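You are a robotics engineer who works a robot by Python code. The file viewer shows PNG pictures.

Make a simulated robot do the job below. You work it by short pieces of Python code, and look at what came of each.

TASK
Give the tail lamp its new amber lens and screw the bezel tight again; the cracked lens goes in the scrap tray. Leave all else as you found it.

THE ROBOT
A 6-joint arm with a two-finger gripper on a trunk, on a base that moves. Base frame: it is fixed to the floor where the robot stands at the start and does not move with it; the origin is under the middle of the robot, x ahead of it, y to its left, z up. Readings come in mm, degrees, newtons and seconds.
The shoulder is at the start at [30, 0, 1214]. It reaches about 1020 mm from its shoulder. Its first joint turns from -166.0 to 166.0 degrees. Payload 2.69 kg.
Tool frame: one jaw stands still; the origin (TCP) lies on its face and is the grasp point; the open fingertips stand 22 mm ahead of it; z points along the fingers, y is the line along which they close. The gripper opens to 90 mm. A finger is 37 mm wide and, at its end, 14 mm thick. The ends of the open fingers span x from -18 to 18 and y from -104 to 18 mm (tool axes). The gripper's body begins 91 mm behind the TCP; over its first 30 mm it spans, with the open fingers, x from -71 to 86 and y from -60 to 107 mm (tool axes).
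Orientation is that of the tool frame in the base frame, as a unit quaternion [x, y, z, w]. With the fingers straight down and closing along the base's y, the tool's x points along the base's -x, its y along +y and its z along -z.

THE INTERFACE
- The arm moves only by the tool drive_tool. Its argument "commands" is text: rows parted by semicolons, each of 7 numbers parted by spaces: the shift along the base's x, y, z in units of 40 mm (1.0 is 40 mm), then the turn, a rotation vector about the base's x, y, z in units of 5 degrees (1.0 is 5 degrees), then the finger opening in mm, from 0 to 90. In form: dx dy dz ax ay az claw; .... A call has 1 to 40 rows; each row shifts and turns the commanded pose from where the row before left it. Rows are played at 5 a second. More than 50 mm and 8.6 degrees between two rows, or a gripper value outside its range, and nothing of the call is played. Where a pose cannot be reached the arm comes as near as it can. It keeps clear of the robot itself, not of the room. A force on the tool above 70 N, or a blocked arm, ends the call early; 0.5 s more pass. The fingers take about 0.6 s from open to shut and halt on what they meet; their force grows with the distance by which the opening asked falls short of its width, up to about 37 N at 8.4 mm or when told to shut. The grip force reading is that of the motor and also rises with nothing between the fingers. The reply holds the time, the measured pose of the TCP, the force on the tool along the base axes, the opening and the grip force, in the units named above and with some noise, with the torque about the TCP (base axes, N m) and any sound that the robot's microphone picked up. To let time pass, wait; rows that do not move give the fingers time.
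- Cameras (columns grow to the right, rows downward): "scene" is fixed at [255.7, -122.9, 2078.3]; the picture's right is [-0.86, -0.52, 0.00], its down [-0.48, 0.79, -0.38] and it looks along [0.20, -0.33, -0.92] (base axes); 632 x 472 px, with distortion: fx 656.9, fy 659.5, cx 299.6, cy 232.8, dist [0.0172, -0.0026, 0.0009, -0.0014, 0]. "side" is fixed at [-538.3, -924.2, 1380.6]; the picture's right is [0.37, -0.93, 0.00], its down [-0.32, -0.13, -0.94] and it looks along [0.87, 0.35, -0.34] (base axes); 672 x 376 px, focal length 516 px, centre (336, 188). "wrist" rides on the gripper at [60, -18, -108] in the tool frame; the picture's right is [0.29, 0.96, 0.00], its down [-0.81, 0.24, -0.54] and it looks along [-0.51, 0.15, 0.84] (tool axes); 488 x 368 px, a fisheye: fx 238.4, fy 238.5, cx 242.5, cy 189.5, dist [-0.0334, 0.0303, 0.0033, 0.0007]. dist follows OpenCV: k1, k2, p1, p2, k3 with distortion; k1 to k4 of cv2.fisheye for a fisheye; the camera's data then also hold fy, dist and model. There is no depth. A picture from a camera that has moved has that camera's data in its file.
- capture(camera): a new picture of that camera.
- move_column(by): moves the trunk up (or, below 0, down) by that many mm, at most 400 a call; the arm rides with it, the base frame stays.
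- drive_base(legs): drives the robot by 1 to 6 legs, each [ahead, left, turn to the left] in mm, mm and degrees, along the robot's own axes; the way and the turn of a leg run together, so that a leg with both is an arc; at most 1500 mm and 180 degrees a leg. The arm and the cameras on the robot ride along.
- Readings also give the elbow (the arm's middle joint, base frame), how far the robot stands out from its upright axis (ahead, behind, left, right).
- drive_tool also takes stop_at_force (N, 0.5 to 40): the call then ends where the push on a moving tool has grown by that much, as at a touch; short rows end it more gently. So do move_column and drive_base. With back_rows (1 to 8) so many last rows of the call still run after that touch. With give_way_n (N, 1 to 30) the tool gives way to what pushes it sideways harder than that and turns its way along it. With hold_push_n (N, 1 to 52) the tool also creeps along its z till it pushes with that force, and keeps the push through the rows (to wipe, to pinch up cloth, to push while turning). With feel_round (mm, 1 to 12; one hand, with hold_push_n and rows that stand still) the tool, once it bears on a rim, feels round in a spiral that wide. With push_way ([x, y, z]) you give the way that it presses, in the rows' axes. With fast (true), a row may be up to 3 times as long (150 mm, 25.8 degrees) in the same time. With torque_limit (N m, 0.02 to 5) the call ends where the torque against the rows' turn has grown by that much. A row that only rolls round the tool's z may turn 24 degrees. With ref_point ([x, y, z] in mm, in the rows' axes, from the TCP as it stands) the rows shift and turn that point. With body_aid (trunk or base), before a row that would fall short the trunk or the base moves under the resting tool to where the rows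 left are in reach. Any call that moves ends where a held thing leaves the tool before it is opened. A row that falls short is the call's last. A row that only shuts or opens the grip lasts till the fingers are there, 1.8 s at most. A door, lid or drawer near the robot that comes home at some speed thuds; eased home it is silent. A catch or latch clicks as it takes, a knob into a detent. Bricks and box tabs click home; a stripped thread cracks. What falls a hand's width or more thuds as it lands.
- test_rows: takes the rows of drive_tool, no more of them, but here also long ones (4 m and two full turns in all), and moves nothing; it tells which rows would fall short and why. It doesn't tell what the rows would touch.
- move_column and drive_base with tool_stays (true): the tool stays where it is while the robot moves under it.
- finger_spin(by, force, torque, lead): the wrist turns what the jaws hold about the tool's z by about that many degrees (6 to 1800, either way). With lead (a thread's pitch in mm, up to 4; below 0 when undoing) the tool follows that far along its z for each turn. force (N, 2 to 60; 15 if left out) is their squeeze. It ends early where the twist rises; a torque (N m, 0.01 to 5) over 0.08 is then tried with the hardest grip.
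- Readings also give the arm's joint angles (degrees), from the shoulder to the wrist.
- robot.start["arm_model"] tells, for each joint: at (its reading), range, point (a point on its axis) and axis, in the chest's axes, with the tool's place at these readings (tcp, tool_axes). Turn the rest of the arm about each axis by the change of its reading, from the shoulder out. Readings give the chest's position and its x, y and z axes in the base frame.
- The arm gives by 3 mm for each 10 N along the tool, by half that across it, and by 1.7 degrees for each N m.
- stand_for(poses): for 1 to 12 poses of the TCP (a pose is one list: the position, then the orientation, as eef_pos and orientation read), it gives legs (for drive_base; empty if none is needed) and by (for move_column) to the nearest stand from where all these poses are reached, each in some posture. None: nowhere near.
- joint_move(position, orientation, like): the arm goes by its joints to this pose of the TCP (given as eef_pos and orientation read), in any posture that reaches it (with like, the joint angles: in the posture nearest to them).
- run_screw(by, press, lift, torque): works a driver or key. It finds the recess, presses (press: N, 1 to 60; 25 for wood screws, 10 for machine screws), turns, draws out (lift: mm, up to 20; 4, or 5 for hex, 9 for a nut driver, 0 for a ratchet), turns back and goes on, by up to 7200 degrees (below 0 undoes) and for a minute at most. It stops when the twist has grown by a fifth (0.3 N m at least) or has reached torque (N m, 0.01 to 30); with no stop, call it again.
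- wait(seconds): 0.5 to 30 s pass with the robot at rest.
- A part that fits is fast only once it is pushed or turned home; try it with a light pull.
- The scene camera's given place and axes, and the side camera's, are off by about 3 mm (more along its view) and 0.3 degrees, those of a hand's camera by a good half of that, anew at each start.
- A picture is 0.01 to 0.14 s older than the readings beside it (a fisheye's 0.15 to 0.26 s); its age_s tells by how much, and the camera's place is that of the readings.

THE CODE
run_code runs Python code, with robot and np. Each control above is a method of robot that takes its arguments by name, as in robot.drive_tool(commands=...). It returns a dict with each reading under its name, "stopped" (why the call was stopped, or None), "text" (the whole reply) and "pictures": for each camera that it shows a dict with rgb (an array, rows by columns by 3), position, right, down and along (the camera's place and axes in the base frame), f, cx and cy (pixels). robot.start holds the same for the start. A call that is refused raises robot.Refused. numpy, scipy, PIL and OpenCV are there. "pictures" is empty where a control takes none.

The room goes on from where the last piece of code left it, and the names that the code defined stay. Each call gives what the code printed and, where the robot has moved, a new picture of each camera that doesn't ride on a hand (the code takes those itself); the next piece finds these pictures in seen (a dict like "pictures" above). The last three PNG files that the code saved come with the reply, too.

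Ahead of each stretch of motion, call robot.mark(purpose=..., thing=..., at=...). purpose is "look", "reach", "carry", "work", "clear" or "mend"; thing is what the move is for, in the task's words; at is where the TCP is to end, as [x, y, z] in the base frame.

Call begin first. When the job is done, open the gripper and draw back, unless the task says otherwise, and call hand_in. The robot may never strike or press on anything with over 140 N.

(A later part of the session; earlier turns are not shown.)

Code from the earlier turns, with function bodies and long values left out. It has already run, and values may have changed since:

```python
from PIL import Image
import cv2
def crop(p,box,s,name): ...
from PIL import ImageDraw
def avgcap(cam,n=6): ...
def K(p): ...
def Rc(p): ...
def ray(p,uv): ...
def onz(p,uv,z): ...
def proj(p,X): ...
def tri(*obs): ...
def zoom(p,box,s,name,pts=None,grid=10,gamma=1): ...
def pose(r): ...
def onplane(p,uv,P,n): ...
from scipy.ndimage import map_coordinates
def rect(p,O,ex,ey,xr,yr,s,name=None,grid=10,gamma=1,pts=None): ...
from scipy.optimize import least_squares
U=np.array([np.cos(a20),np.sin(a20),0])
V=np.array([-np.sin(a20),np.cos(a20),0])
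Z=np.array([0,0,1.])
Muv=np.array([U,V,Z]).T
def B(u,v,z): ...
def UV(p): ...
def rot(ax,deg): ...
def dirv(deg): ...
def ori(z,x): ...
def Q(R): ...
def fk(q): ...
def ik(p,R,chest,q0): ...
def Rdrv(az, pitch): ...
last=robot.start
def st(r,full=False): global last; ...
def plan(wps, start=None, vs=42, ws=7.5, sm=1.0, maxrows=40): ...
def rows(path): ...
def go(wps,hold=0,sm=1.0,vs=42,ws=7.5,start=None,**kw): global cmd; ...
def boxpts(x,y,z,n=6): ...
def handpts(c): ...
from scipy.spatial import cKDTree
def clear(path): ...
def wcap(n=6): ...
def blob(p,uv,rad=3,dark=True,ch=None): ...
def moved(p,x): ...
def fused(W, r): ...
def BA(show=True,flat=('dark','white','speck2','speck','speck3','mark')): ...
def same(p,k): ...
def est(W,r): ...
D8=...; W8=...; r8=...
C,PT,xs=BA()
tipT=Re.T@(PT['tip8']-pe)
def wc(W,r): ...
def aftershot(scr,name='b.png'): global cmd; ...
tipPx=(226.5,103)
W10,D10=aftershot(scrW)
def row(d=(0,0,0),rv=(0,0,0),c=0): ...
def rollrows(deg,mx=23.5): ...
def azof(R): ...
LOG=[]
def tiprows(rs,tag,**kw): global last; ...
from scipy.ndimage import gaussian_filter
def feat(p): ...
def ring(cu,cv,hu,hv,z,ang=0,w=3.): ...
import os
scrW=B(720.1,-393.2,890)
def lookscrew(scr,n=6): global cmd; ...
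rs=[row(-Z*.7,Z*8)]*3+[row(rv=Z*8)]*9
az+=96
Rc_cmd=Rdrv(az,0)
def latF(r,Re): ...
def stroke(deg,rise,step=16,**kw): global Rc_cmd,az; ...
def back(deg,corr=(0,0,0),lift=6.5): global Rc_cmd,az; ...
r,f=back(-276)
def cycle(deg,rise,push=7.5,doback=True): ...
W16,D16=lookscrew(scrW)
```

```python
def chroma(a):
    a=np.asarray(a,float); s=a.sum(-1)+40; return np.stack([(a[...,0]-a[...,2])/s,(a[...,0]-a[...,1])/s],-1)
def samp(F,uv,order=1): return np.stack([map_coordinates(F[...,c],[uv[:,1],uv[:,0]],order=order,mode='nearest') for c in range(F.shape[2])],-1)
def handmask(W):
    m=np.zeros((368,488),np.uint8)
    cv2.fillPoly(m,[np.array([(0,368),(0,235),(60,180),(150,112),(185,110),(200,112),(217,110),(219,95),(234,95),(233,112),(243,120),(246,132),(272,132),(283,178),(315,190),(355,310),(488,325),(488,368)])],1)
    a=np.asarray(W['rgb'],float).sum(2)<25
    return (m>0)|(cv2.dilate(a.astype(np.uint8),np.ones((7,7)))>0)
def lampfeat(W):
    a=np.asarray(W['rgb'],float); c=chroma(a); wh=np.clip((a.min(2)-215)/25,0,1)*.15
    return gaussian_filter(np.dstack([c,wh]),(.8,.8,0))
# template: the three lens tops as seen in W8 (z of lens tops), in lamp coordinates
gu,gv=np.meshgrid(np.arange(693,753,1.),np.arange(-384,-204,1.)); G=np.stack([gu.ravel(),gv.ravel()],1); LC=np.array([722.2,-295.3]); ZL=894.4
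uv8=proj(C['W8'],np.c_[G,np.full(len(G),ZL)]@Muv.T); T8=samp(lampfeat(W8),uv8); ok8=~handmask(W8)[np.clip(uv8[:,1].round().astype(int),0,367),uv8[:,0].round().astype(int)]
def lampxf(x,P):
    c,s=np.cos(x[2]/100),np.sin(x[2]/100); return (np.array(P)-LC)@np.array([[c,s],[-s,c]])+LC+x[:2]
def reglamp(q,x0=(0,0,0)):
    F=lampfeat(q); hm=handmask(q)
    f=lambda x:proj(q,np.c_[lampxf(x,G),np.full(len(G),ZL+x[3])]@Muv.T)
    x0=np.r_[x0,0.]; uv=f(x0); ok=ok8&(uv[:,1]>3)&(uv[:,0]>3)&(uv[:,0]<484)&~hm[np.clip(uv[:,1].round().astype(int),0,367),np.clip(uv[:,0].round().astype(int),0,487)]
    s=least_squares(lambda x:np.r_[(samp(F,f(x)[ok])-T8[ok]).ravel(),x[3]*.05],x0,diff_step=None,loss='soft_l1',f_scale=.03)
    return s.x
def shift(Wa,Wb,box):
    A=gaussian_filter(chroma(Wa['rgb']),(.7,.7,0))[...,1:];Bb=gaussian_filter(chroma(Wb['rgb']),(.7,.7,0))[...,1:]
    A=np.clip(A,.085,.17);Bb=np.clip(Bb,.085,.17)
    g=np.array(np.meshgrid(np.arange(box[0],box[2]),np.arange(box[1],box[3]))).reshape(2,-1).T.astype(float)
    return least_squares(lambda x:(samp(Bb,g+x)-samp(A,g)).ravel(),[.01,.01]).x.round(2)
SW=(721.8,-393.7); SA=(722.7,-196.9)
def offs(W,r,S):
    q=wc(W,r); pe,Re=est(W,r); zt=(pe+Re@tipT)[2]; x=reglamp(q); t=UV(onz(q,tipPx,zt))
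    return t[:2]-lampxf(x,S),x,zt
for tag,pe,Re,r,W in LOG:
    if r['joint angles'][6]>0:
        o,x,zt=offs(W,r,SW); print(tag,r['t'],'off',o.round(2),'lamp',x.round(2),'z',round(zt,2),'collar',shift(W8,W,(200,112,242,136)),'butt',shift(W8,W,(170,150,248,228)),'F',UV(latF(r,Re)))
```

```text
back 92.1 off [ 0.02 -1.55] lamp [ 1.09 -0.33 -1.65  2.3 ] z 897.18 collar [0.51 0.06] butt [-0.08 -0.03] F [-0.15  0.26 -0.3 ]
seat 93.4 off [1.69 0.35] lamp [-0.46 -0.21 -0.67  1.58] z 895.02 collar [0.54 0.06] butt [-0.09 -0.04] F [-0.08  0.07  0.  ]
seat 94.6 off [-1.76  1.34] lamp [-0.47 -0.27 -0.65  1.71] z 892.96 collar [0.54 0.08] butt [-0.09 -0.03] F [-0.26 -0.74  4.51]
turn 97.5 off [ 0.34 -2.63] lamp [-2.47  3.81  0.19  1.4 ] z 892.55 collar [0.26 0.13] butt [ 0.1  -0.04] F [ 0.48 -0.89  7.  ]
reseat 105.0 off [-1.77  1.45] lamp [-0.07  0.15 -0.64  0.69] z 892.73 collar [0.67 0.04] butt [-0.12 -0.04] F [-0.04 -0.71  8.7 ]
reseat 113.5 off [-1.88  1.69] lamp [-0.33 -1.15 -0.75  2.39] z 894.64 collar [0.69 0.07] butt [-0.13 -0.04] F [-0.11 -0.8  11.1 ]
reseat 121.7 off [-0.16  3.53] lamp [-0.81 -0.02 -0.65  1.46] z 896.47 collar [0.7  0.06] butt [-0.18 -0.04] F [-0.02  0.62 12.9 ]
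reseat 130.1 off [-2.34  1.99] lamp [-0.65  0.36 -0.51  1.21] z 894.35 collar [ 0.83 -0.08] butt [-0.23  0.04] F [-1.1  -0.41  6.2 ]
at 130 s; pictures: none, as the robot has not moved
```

```python
Wref=W8
def offs(W,r,S,x0=(0,0,-.6)):
    q=wc(W,r); pe,Re=est(W,r); zt=(pe+Re@tipT)[2]; x=reglamp(q,x0)
    sc=shift(Wref,W,(200,112,242,136))
    t=UV(onz(q,np.array(tipPx)+1.3*sc,zt+x[3]))
    return t[:2]-lampxf(x,S),x,zt,sc
O=[]
for tag,pe,Re,r,W in LOG:
    if r['joint angles'][6]>100:
        o,x,zt,sc=offs(W,r,SW); print(tag,r['t'],'off',o.round(2)); O.append(o)
oref=np.mean([O[i] for i in (2,3,4,6)],0); print(oref)
def windback(deg,lift=6.5):
    global az,Rc_cmd
    r=tiprows([row(Z*lift),row()]+rollrows(deg,22)+[row()],'back',fast=True); az+=deg; Rc_cmd=Rdrv(az,0); return r
def seatstroke(S,deg,down,rise,step=16,**kw):
    global az,Rc_cmd
    W=wcap(3); o,x,zt,sc=offs(W,last,S); c=oref-o; print('   corr',c.round(2),'lamp',x.round(2),'collar',sc)
    assert np.linalg.norm(c)<5
    n=int(np.ceil(abs(deg)/step+1)); w=np.ones(n); w[0]=w[-1]=.5; w/=w.sum()
    rs=[row(B(c[0],c[1],-.5)),row(-Z*(down-.5)*.4),row(-Z*(down-.5)*.6)]+[row(Z*rise*x,Z*deg*x) for x in w]+[row()]*2
    r=tiprows(rs,'stroke',fast=True,**kw); az+=deg; Rc_cmd=Rdrv(az,0)
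    f=latF(r,Rc_cmd); print('      tipF',UV(f)); return r,f
r,f=stroke(276,.3)
for i in range(2):
    windback(-276)
    r,f=seatstroke(SW,276,6.5-(f[2]-7.5)*.2,.55)
W17,D17=lookscrew(scrW)
```

```text
back 92.1 off [ 0.77 -2.27]
seat 93.4 off [ 2.3  -0.43]
seat 94.6 off [-1.16  0.56]
reseat 105.0 off [-1.26  0.47]
reseat 113.5 off [-1.04  0.72]
reseat 121.7 off [0.49 2.51]
reseat 130.1 off [-1.44  0.87]
[-1.223  0.655]
stroke t 134.4 tip [ 720.62 -390.68  893.54] lean [0.08 0.12] F [-0.14 -0.75  6.37] T [ 0.03 -0.09  0.01] j7 -138.9 w 32.0  []
      tipF [-0.09 -0.06  7.37]
back t 138.2 tip [ 717.74 -392.21  897.12] lean [-0.1   0.06] F [ 0.   0.  -0.2] T [-0.02  0.02  0.05] j7 137.7 w 32.0  []
   corr [-0.21  1.24] lamp [-0.79  0.78 -1.09  0.94] collar [ 0.81 -0.07]
stroke t 142.4 tip [ 718.57 -391.11  891.7 ] lean [ 0.23 -0.07] F [ 0.35 -0.09  1.3 ] T [ 0.01 -0.03  0.  ] j7 -95.4 w 0.2 stopped in row 19: the held thing left the tool; the commanded pose is now the measured one []
      tipF [0.03 0.   2.3 ]
back t 146.1 tip [ 733.62 -373.76  898.94] lean [0.44 0.86] F [ 0.45 -0.37 -0.4 ] T [ 0.02  0.06 -0.01] j7 172.6 w 0.2  []
   corr [-13.05 -19.49] lamp [-0.3  -0.82  1.14  3.63] collar [0.01 0.01]
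Traceback (most recent call last):
  File "code36", line 27, in <module>
    r,f=seatstroke(SW,276,6.5-(f[2]-7.5)*.2,.55)
        ~~~~~~~~~~^^^^^^^^^^^^^^^^^^^^^^^^^^^^^^
  File "code36", line 19, in seatstroke
    assert np.linalg.norm(c)<5
           ^^^^^^^^^^^^^^^^^^^
AssertionError
at 146 s; pictures: scene, side
```

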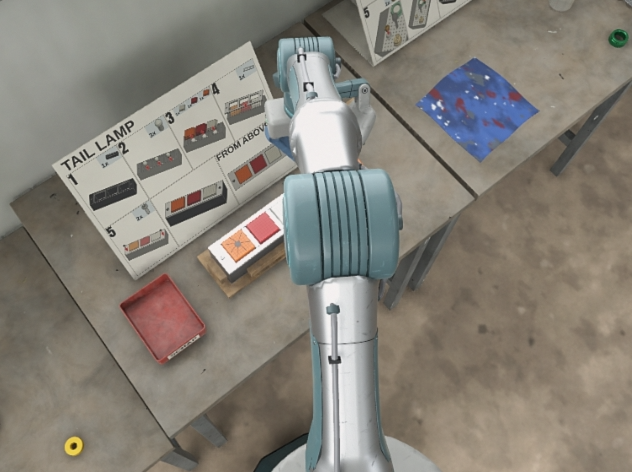

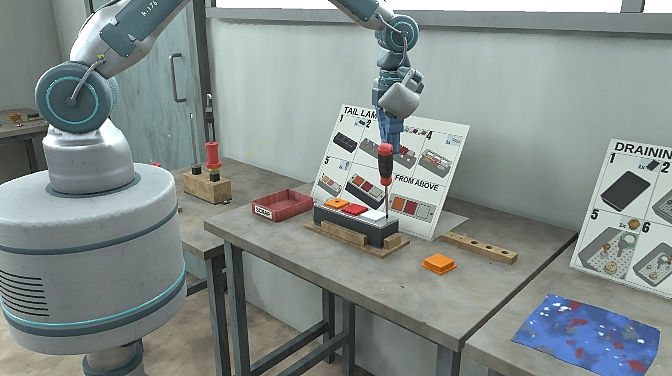

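```python
W18=wcap(); r18=last; D18=same(avgcap('side',6),'D'); S18=same(avgcap('scene',4),'S')
print(last['text']); print(LOG[-2][3]['text'])
o=[]
for L in LOG[-4:-1]:
    o.append(np.asarray(L[4]['rgb']))
o.append(W18['rgb'])
Image.fromarray(np.vstack([np.hstack(o[:2]),np.hstack(o[2:])]).astype(np.uint8)).resize((1464,1104),Image.BICUBIC).save('a.png')
zoom(D18,(345,60,440,235),7,'b.png')
zoom(W18,(0,0,488,368),2.5,'c.png',grid=20)
```

```text
t: 146.1
eef_pos: [548.6, -619.2, 1075.0]
orientation: [0.916, -0.402, 0.003, -0.007]
contact_force: [0.3, -0.5, -0.4]
ft_torque: [0.04, 0.05, -0.01]
gripper_width: 0.2
finger_force: 28.3
joint angles: [53.9, 40.0, 0.0, 85.2, 1.2, 54.7, 172.6]
elbow: [349.2, -351.9, 1502.2]
out of reach, approached as far as the arm can: row 16 (row 16: joint 6 at its end (1 is at the shoulder); short by 1.0 mm and 8.0 degrees)
joints allow a turn about the tool's z of: [0.0, -340.0]
trunk travel left (down, up): [-282.0, 258.0]
robot x, y, heading: [148.3, -117.8, -0.2]
stands out: [478.0, 270.0, 270.0, 594.0]
chest position: [149.5, -119.5, 1213.7]
chest axes: [[1.0, -0.0022, -0.0023], [0.0022, 1.0, 0.0026], [0.0023, -0.0026, 1.0]]
t: 142.4
eef_pos: [526.2, -600.7, 1067.6]
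orientation: [-0.351, 0.936, -0.002, 0.001]
contact_force: [0.3, -0.2, 1.3]
ft_torque: [0.0, -0.03, 0.0]
gripper_width: 0.2
finger_force: 27.9
joint angles: [54.1, 37.1, 0.0, 91.9, 0.1, 50.6, -95.4]
elbow: [337.1, -339.4, 1514.6]
joints allow a turn about the tool's z of: [260.0, -70.0]
trunk travel left (down, up): [-282.0, 258.0]
robot x, y, heading: [148.3, -117.8, -0.2]
stands out: [440.0, 270.0, 270.0, 561.0]
chest position: [149.2, -119.3, 1213.7]
chest axes: [[1.0, -0.0022, -0.0021], [0.0022, 1.0, 0.0024], [0.0021, -0.0024, 1.0]]
stopped in row 19: the held thing left the tool; the commanded pose is now the measured one
at 146 s; pictures: a.png, b.png, c.png
```

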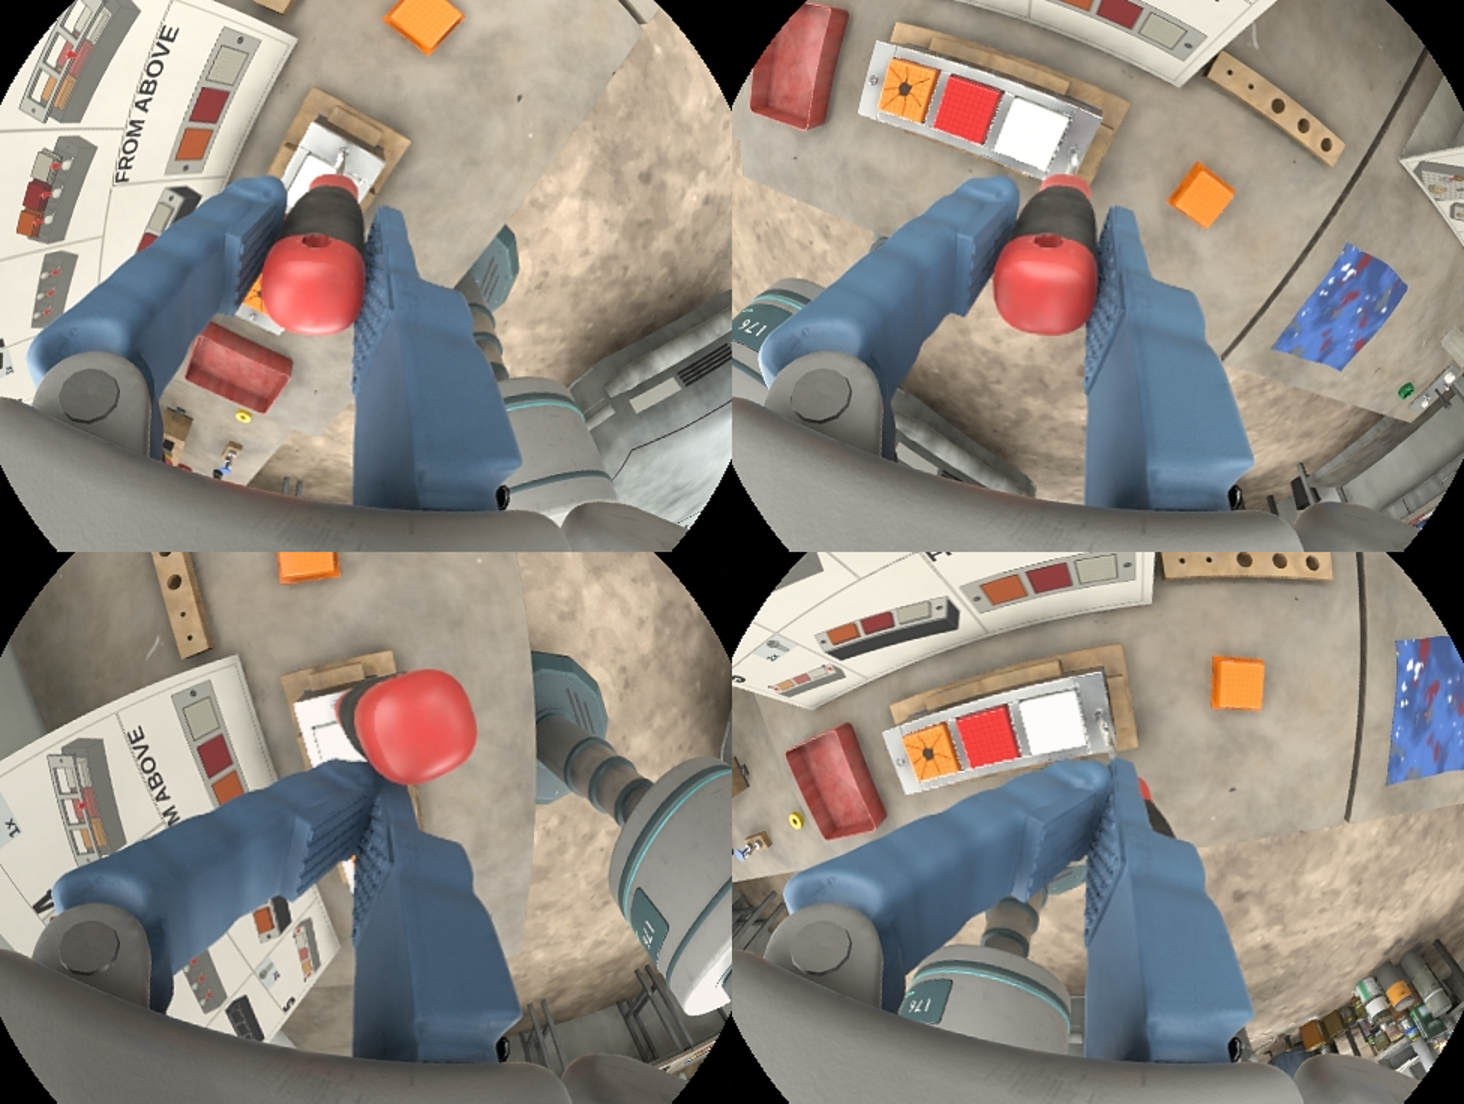

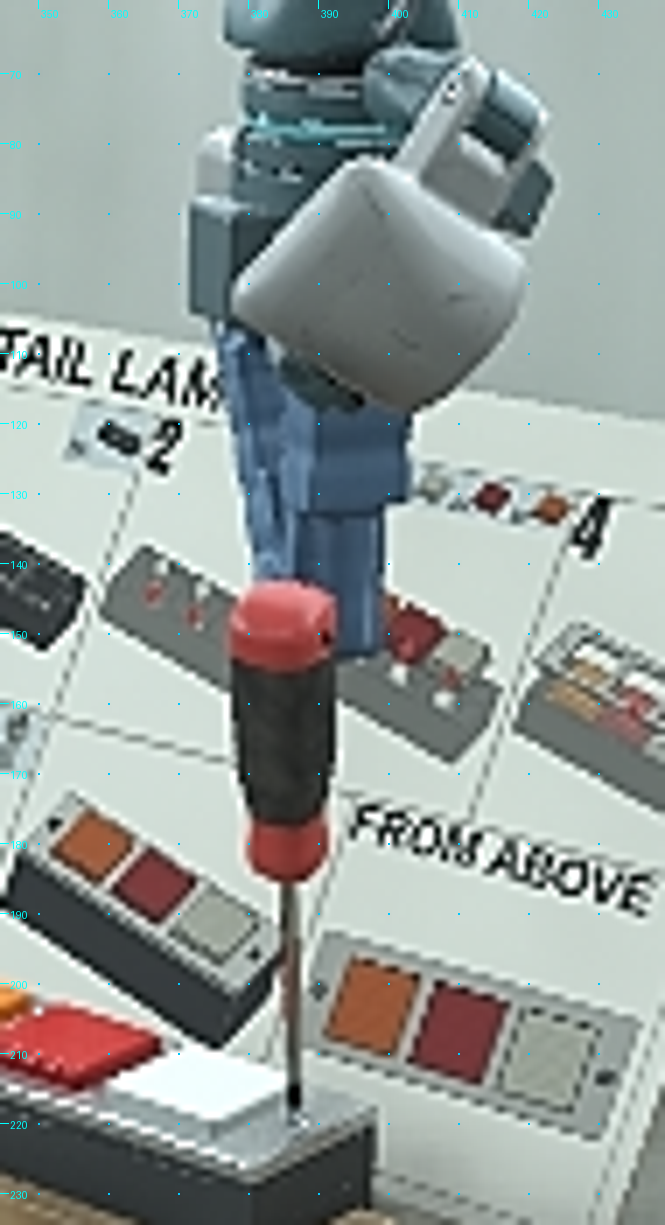

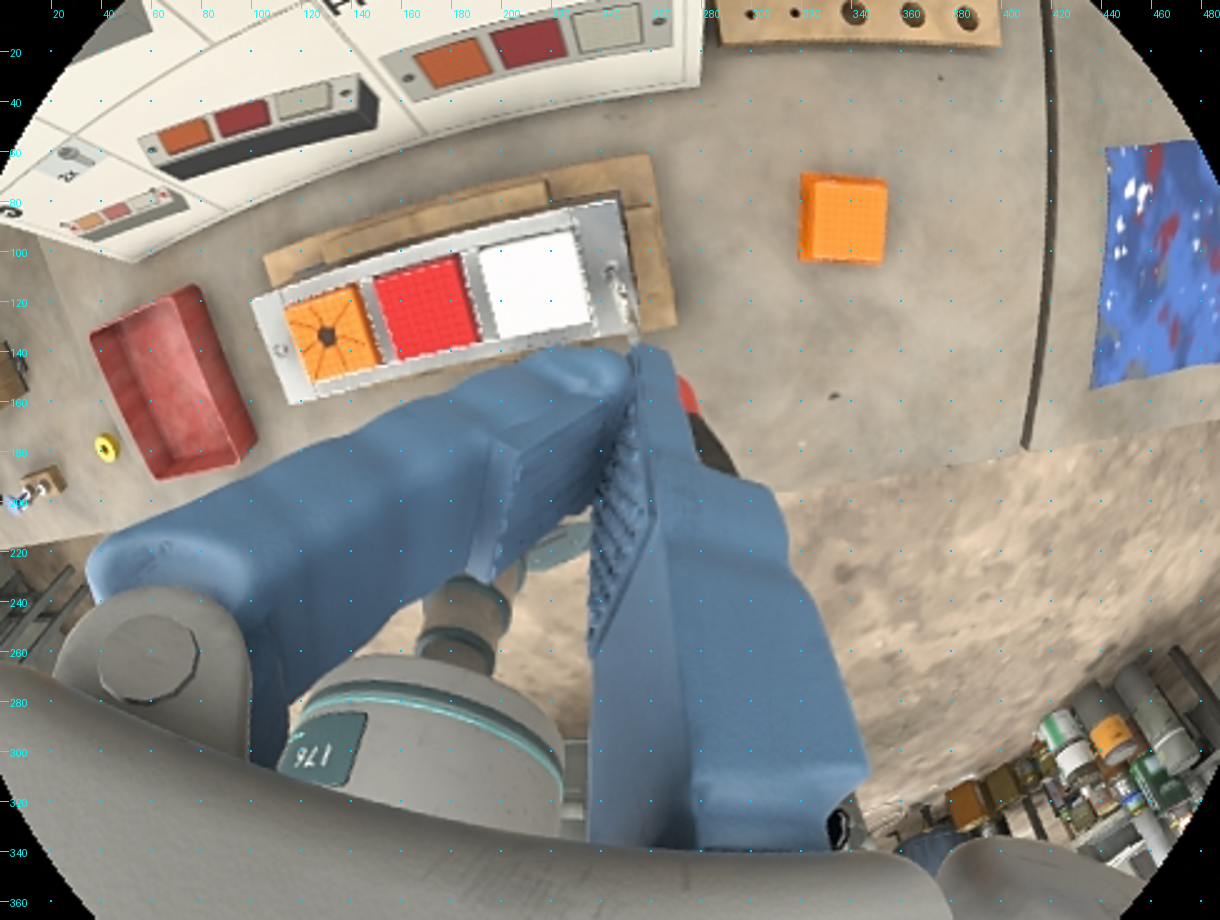

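```python
o=[]
for D in (D8,D10,D16,D18):
    zoom(D,(368,208,402,234),11,'t.png',grid=0); o.append(np.array(Image.open('t.png')))
o2=[]
for D in (D8,D10,D16,D18):
    zoom(D,(306,190,340,216),11,'t.png',grid=0); o2.append(np.array(Image.open('t.png')))
Image.fromarray(np.vstack([np.hstack(o),np.hstack(o2)])).save('a.png')
o=[]
for W,r in [(W8,r8),(LOG[-3][4],LOG[-3][3]),(W18,r18)]:
    rect(wc(W,r),B(0,0,886.6),-V,-U,(170,430),(-775,-675),4,'t.png'); o.append(np.array(Image.open('t.png')))
Image.fromarray(np.vstack(o)).save('b.png')
zoom(D18,(370,138,402,225),12,'t.png',grid=5); A=np.array(Image.open('t.png'))
zoom(W18,(225,95,305,199),10,'t.png',grid=10); Bm=np.array(Image.open('t.png'))
Image.fromarray(np.hstack([A[:1040],Bm])).save('c.png'); os.remove('t.png')
```

```text
at 146 s; pictures: a.png, b.png, c.png
```

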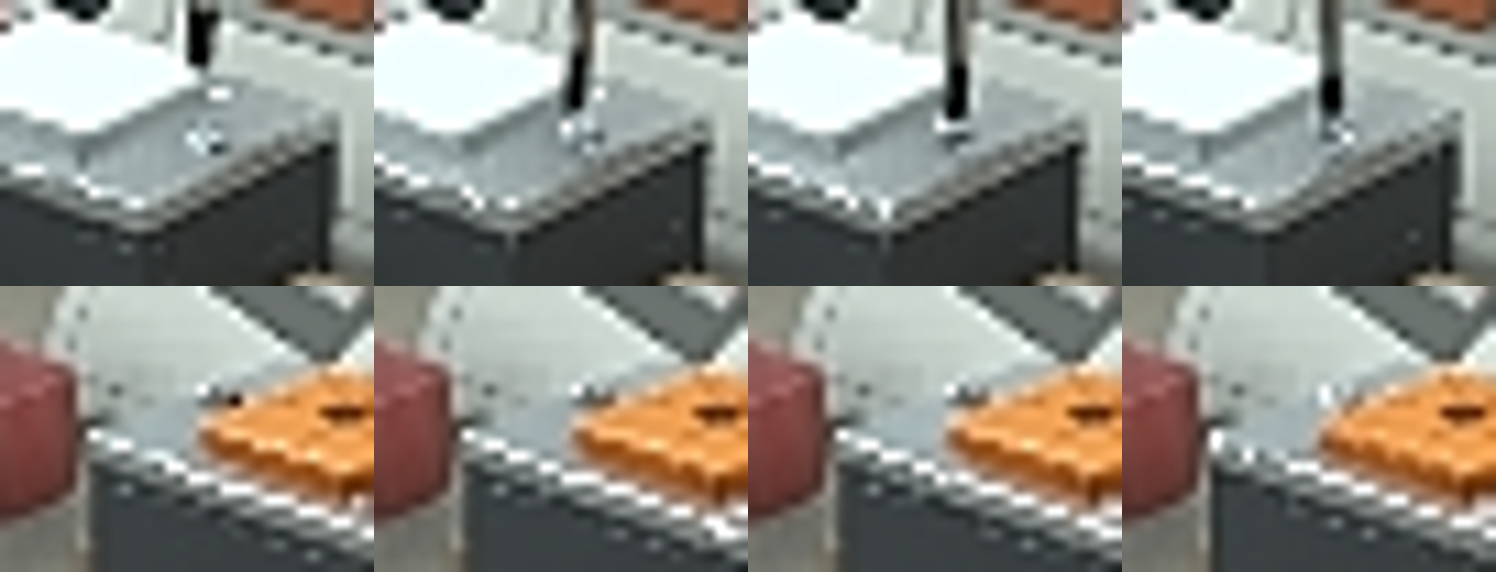

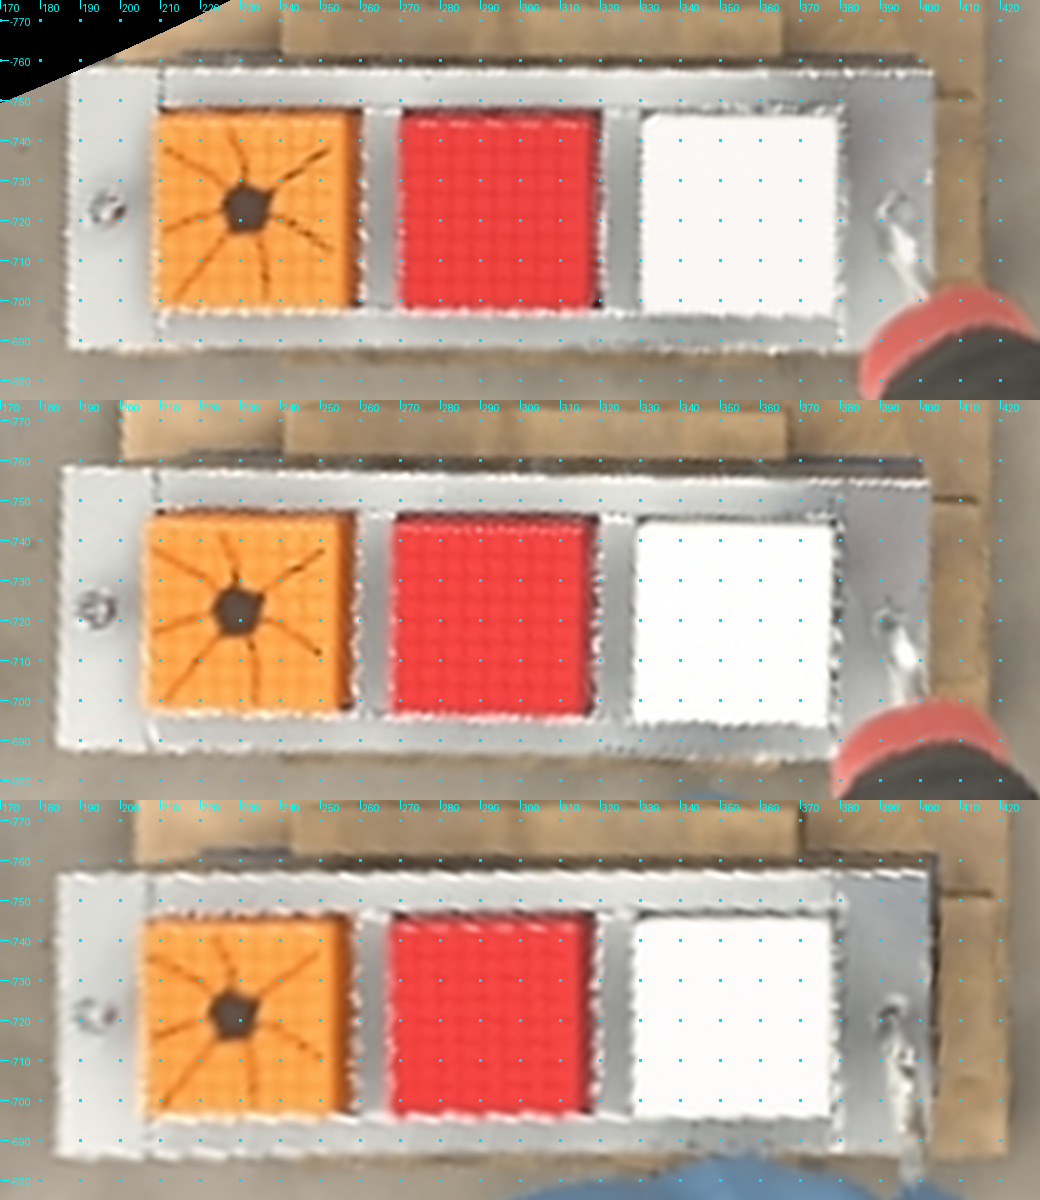

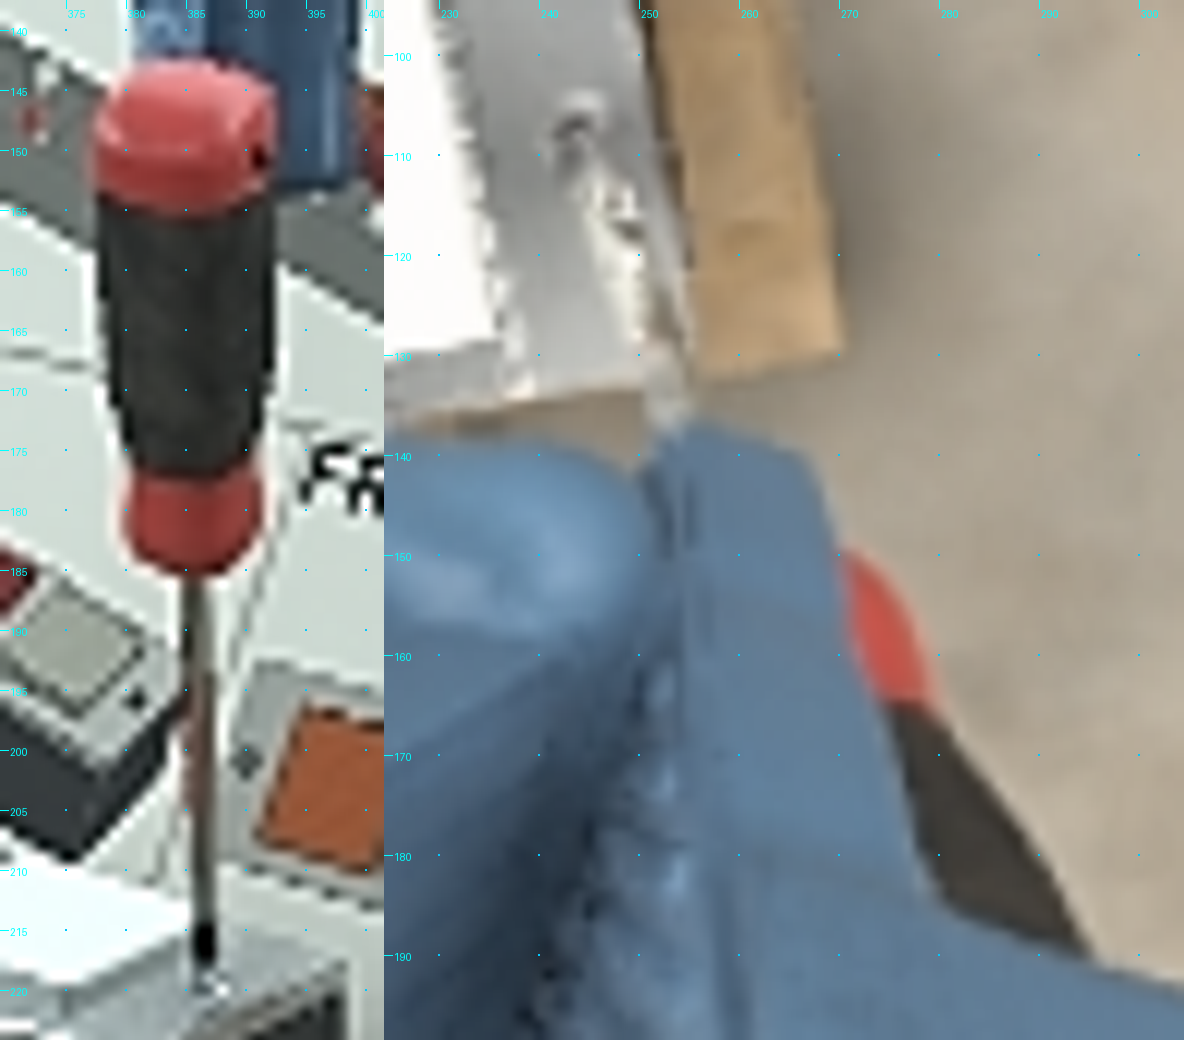

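```python
q18=wc(W18,r18)
def planeof(p,a,b):
    o,d1=ray(p,a);_,d2=ray(p,b);n=np.cross(d1,d2);return o,n/np.linalg.norm(n)
o1,n1=planeof(D18,(386.55,217),(385.0,152)); o2,n2=planeof(q18,(243.5,108),(253.2,136))
ax=np.cross(n1,n2); ax/=np.linalg.norm(ax); ax*=np.sign(ax[2]); print(UV(ax*100),np.degrees(np.arccos(ax[2])), 'plane angle',np.degrees(np.arccos(abs(n1@n2))))
# model of the handle: (distance from tip, half width)
prof=[(99,6),(101,10.5),(104,12.5),(109,13),(116,12),(124,12.3),(135,14.7),(150,16.2),(175,16.3),(192,16.3),(198,15),(202,11.5),(204,6)]
def drvpts(T,a,xdir,n=28,pw=2.8):
    R=ori(a,xdir); out=[]
    for s,h in prof:
        for t in np.linspace(0,2*np.pi,n,endpoint=False):
            rr=h/(abs(np.cos(t))**pw+abs(np.sin(t))**pw)**(1/pw); out.append(T+R@np.array([rr*np.cos(t),rr*np.sin(t),s]))
    return np.array(out+[T+a*s for s in range(0,99,10)])
def dots(p,box,s,P):
    zoom(p,box,s,'t.png',grid=0); im=Image.open('t.png').copy(); d=ImageDraw.Draw(im); os.remove('t.png')
    for u,v in proj(p,P):
        X,Y=(u-box[0]+.5)*s,(v-box[1]+.5)*s; d.rectangle([X-.6,Y-.6,X+.6,Y+.6],fill=(0,255,0))
    return np.array(im)
# check the model on the picture where the driver was held upright
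L=LOG[-5]; pe,Re=L[1],L[2]; T16=pe+Re@(tipT+[0,1,1]); a16=-(Re[:,2])
A=dots(D16,(370,128,406,225),10,drvpts(T16+B(1,-.5,0),a16,Re[:,0]))
T18=B(721.5,-393,893.5)
Bm=dots(D18,(370,128,406,225),10,drvpts(T18,ax,dirv(-95)))
Cm=dots(q18,(225,100,305,197),10,drvpts(T18,ax,dirv(-95)))
Image.fromarray(np.hstack([A,Bm,Cm])).save('a.png')
zoom(S18,(265,30,400,200),6,'b.png',pts=proj(S18,[T18+ax*204]))
```

```text
[-23.74 -11.53  96.46] 15.301057807764632 plane angle 30.148202919648877
at 146 s; pictures: a.png, b.png
```

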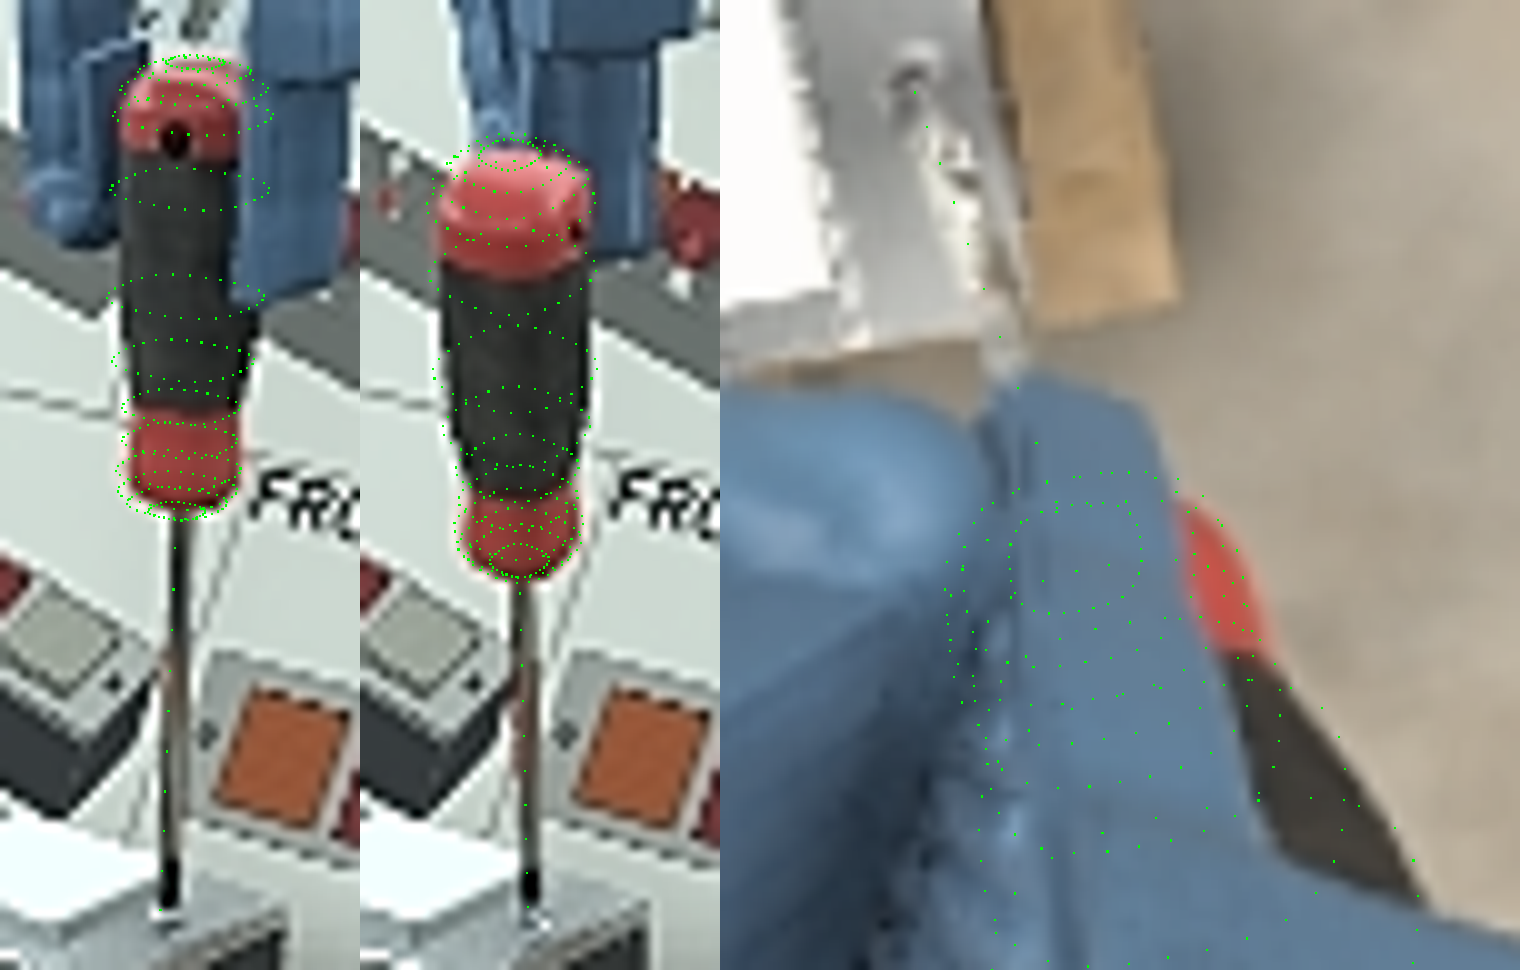

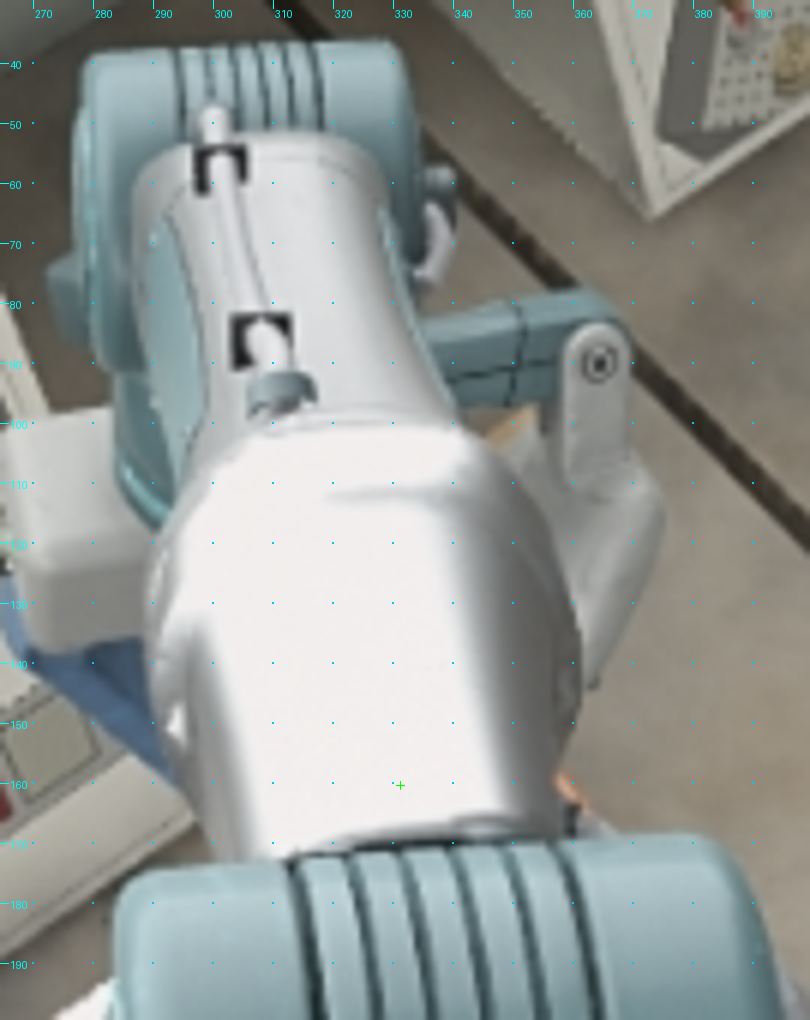

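```python
pe,Re=est(W18,r18); cmd=(pe,Rdrv(-27.5-7,0),0)
print(azof(Re))
# the last call fell short by about 8 degrees at the joint's end; first lift and see where the commanded pose lies
ax=dirv(206)*np.sin(np.radians(16))+Z*np.cos(np.radians(16))
Rm_=ori(-ax,dirv(4)); pm=T18-Rm_@np.array([0,-21,177+68])
print(UV(pm),UV(pe))
cmd=(pe,Re,0)
wp=[(pe+B(4,2,48),Re,30,20),(pm+Z*8,Rm_,56,20),(pm,Rm_,56,10)]
path=plan(wp); DP=cKDTree(drvpts(T18,ax,dirv(4)))
print([int(DP.query(np.vstack([boxpts((-16,16),(0,10),(-30,22),9),boxpts((-18,18),(-c-14,-c),(-20,15),9)])@R.T+p)[0].min()) for p,R,c in path])
print(robot.test_rows(commands='; '.join(rows(path)))['text'])
print(robot.test_rows(commands=row(rv=Z*2))['text'])
```

```text
-27.364528915662564
[ 662.26 -443.43 1126.77] [ 726.51 -393.96 1074.67]
[15, 17, 20, 27, 24, 15, 14, 18, 26, 24, 23]
every row is in reach
every row is in reach
at 146 s; pictures: scene, side
```

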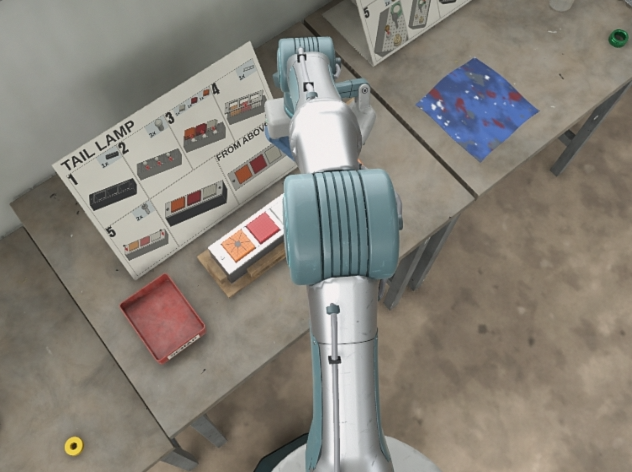

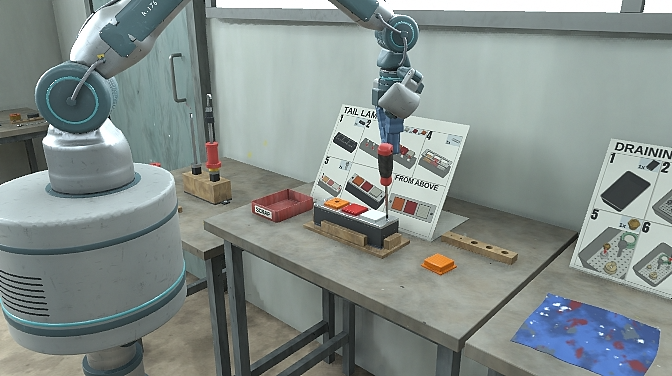

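```python
wp=[(pe+B(4,2,56),Re,30,20),(pm+Z*8,Rm_,56,20),(pm,Rm_,56,10)]
robot.mark(purpose='mend',thing='screwdriver',at=list(T18-Rm_@tipT))
r=go(wp)
W19=wcap(); r19=r; D19=same(avgcap('side',6),'D'); q19=wc(W19,r19)
P_=drvpts(T18,ax,dirv(4))
A=dots(q19,(175,50,275,150),9,P_); Bm=dots(D19,(360,105,420,225),7.5,P_)
Image.fromarray(np.hstack([A,Bm])).save('a.png')
zoom(W19,(175,50,275,150),9,'b.png')
```

```text
t 148.5 uvz [ 661.69 -445.56 1126.1 ] z [ 0.249  0.123 -0.961] x [0.965 0.047 0.257] F [-0.54  0.02  0.  ] T [-0.02 -0.01 -0.03] w 55.4 ff 0.0 stop None
    joint angles: [67.0, 31.6, 0.0, 93.1, 19.7, 52.0, 117.5]
    joints allow a turn about the tool's z of: [50.0, -290.0]
   rows 11 err [-0.57 -2.12 -0.67] [ 0.02 -0.15  0.42]
at 149 s; pictures: scene, side, a.png, b.png
```

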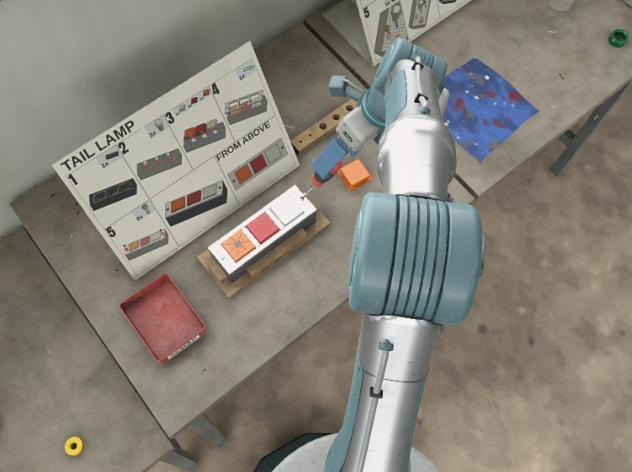

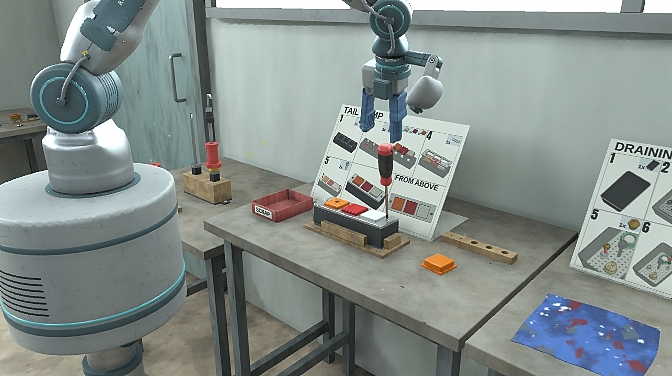

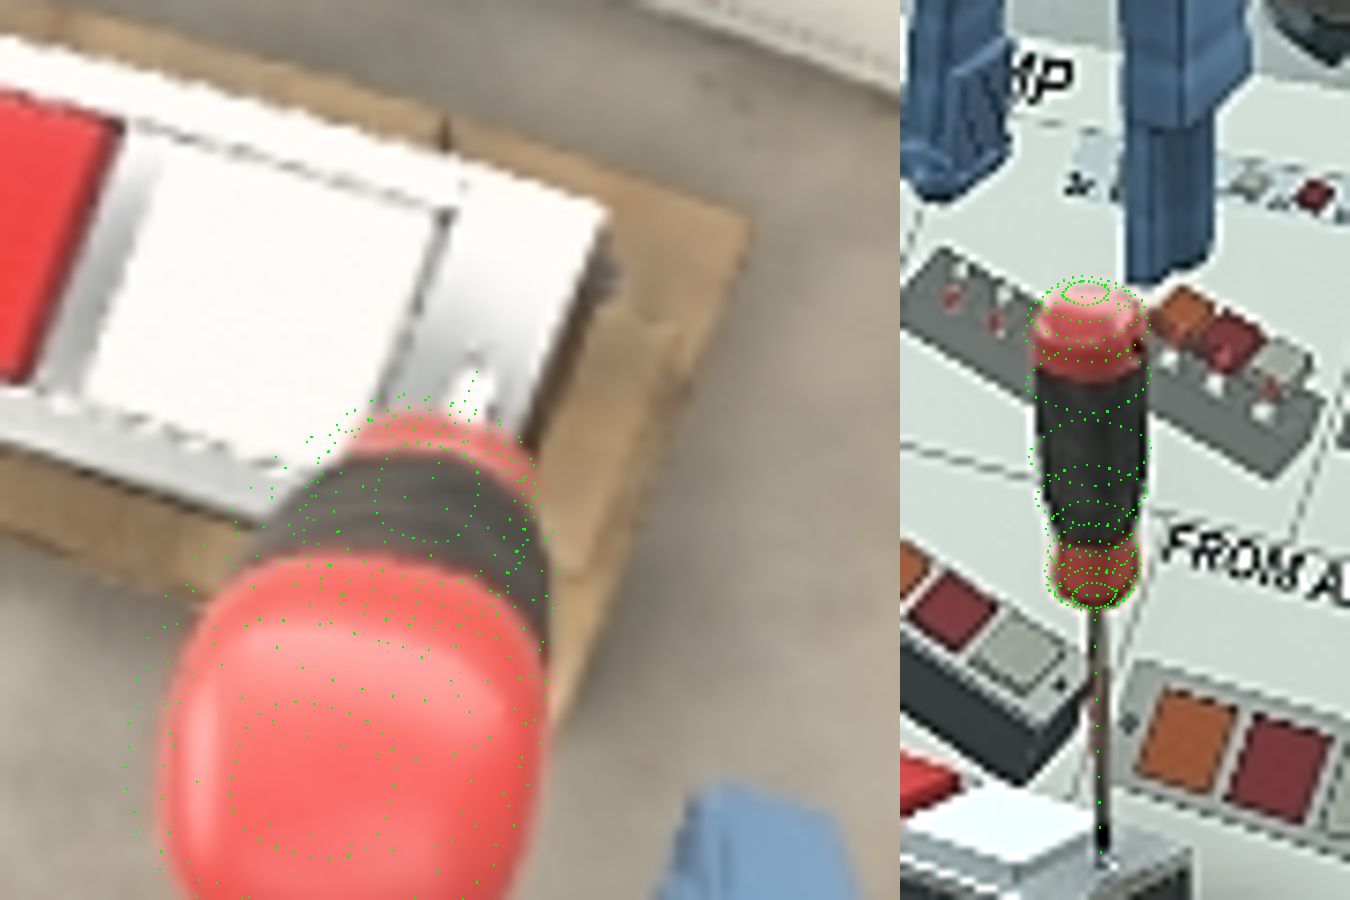

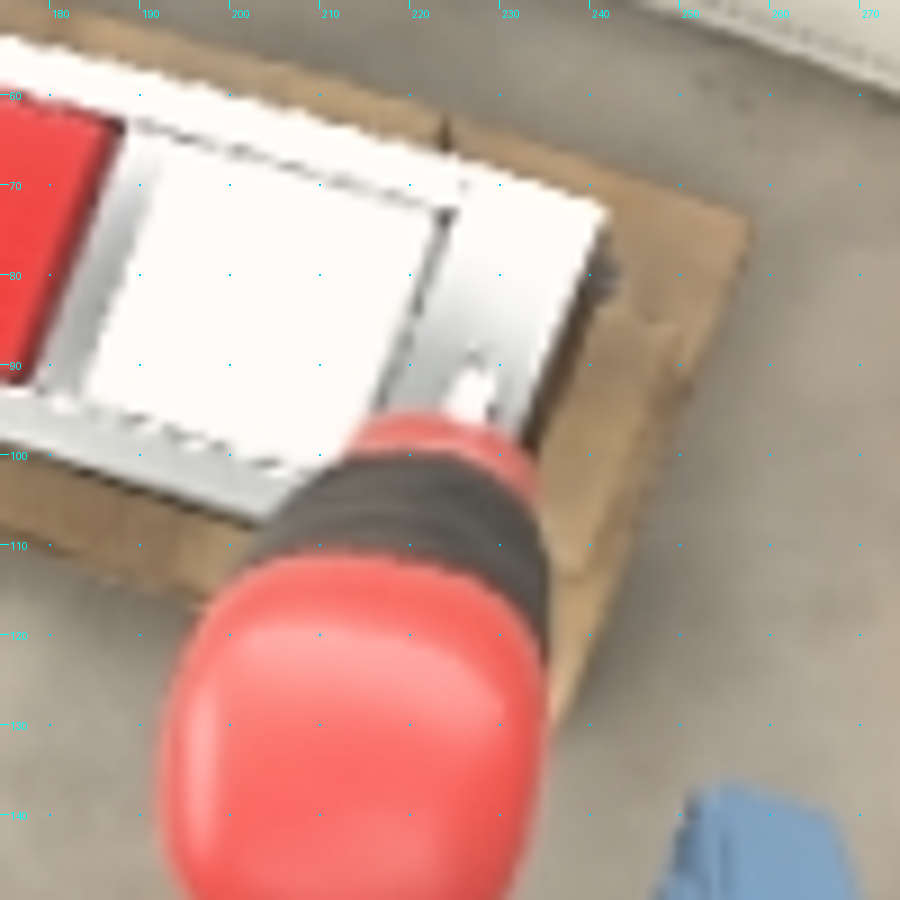

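```python
pe,Re=est(W19,r19); cmd=(pe,cmd[1],56)
H=T18+ax*185+Rm_@np.array([-.8,1.1,0]); T19=T18+B(-.5,0,0); ax=(H-T19)/np.linalg.norm(H-T19)
Rm_=ori(-ax,dirv(4)); pm2=T19-Rm_@np.array([0,-19.5,177])
r=go([(pm2-Rm_[:,2]*45+Rm_[:,1]*1.5,Rm_,54,15),(pm2,Rm_,46,15)])
W20=wcap(); r20=r; q20=wc(W20,r20)
o=[]
for W in (W8,W20):
    zoom(W,(160,85,270,235),6,'t.png'); o.append(np.array(Image.open('t.png')))
os.remove('t.png'); Image.fromarray(np.hstack(o)).save('a.png')
```

```text
t 150.3 uvz [ 678.92 -435.56 1059.9 ] z [ 0.247  0.132 -0.96 ] x [0.966 0.042 0.255] F [-0.01  0.32  0.3 ] T [-0.02  0.02 -0.03] w 45.7 ff 0.0 stop None
    joint angles: [65.3, 37.4, 0.0, 94.5, 22.3, 45.4, 115.6]
    joints allow a turn about the tool's z of: [50.0, -280.0]
   rows 7 err [ 0.63 -0.76 -1.34] [0.23 0.05 0.28]
at 150 s; pictures: scene, side, a.png
```

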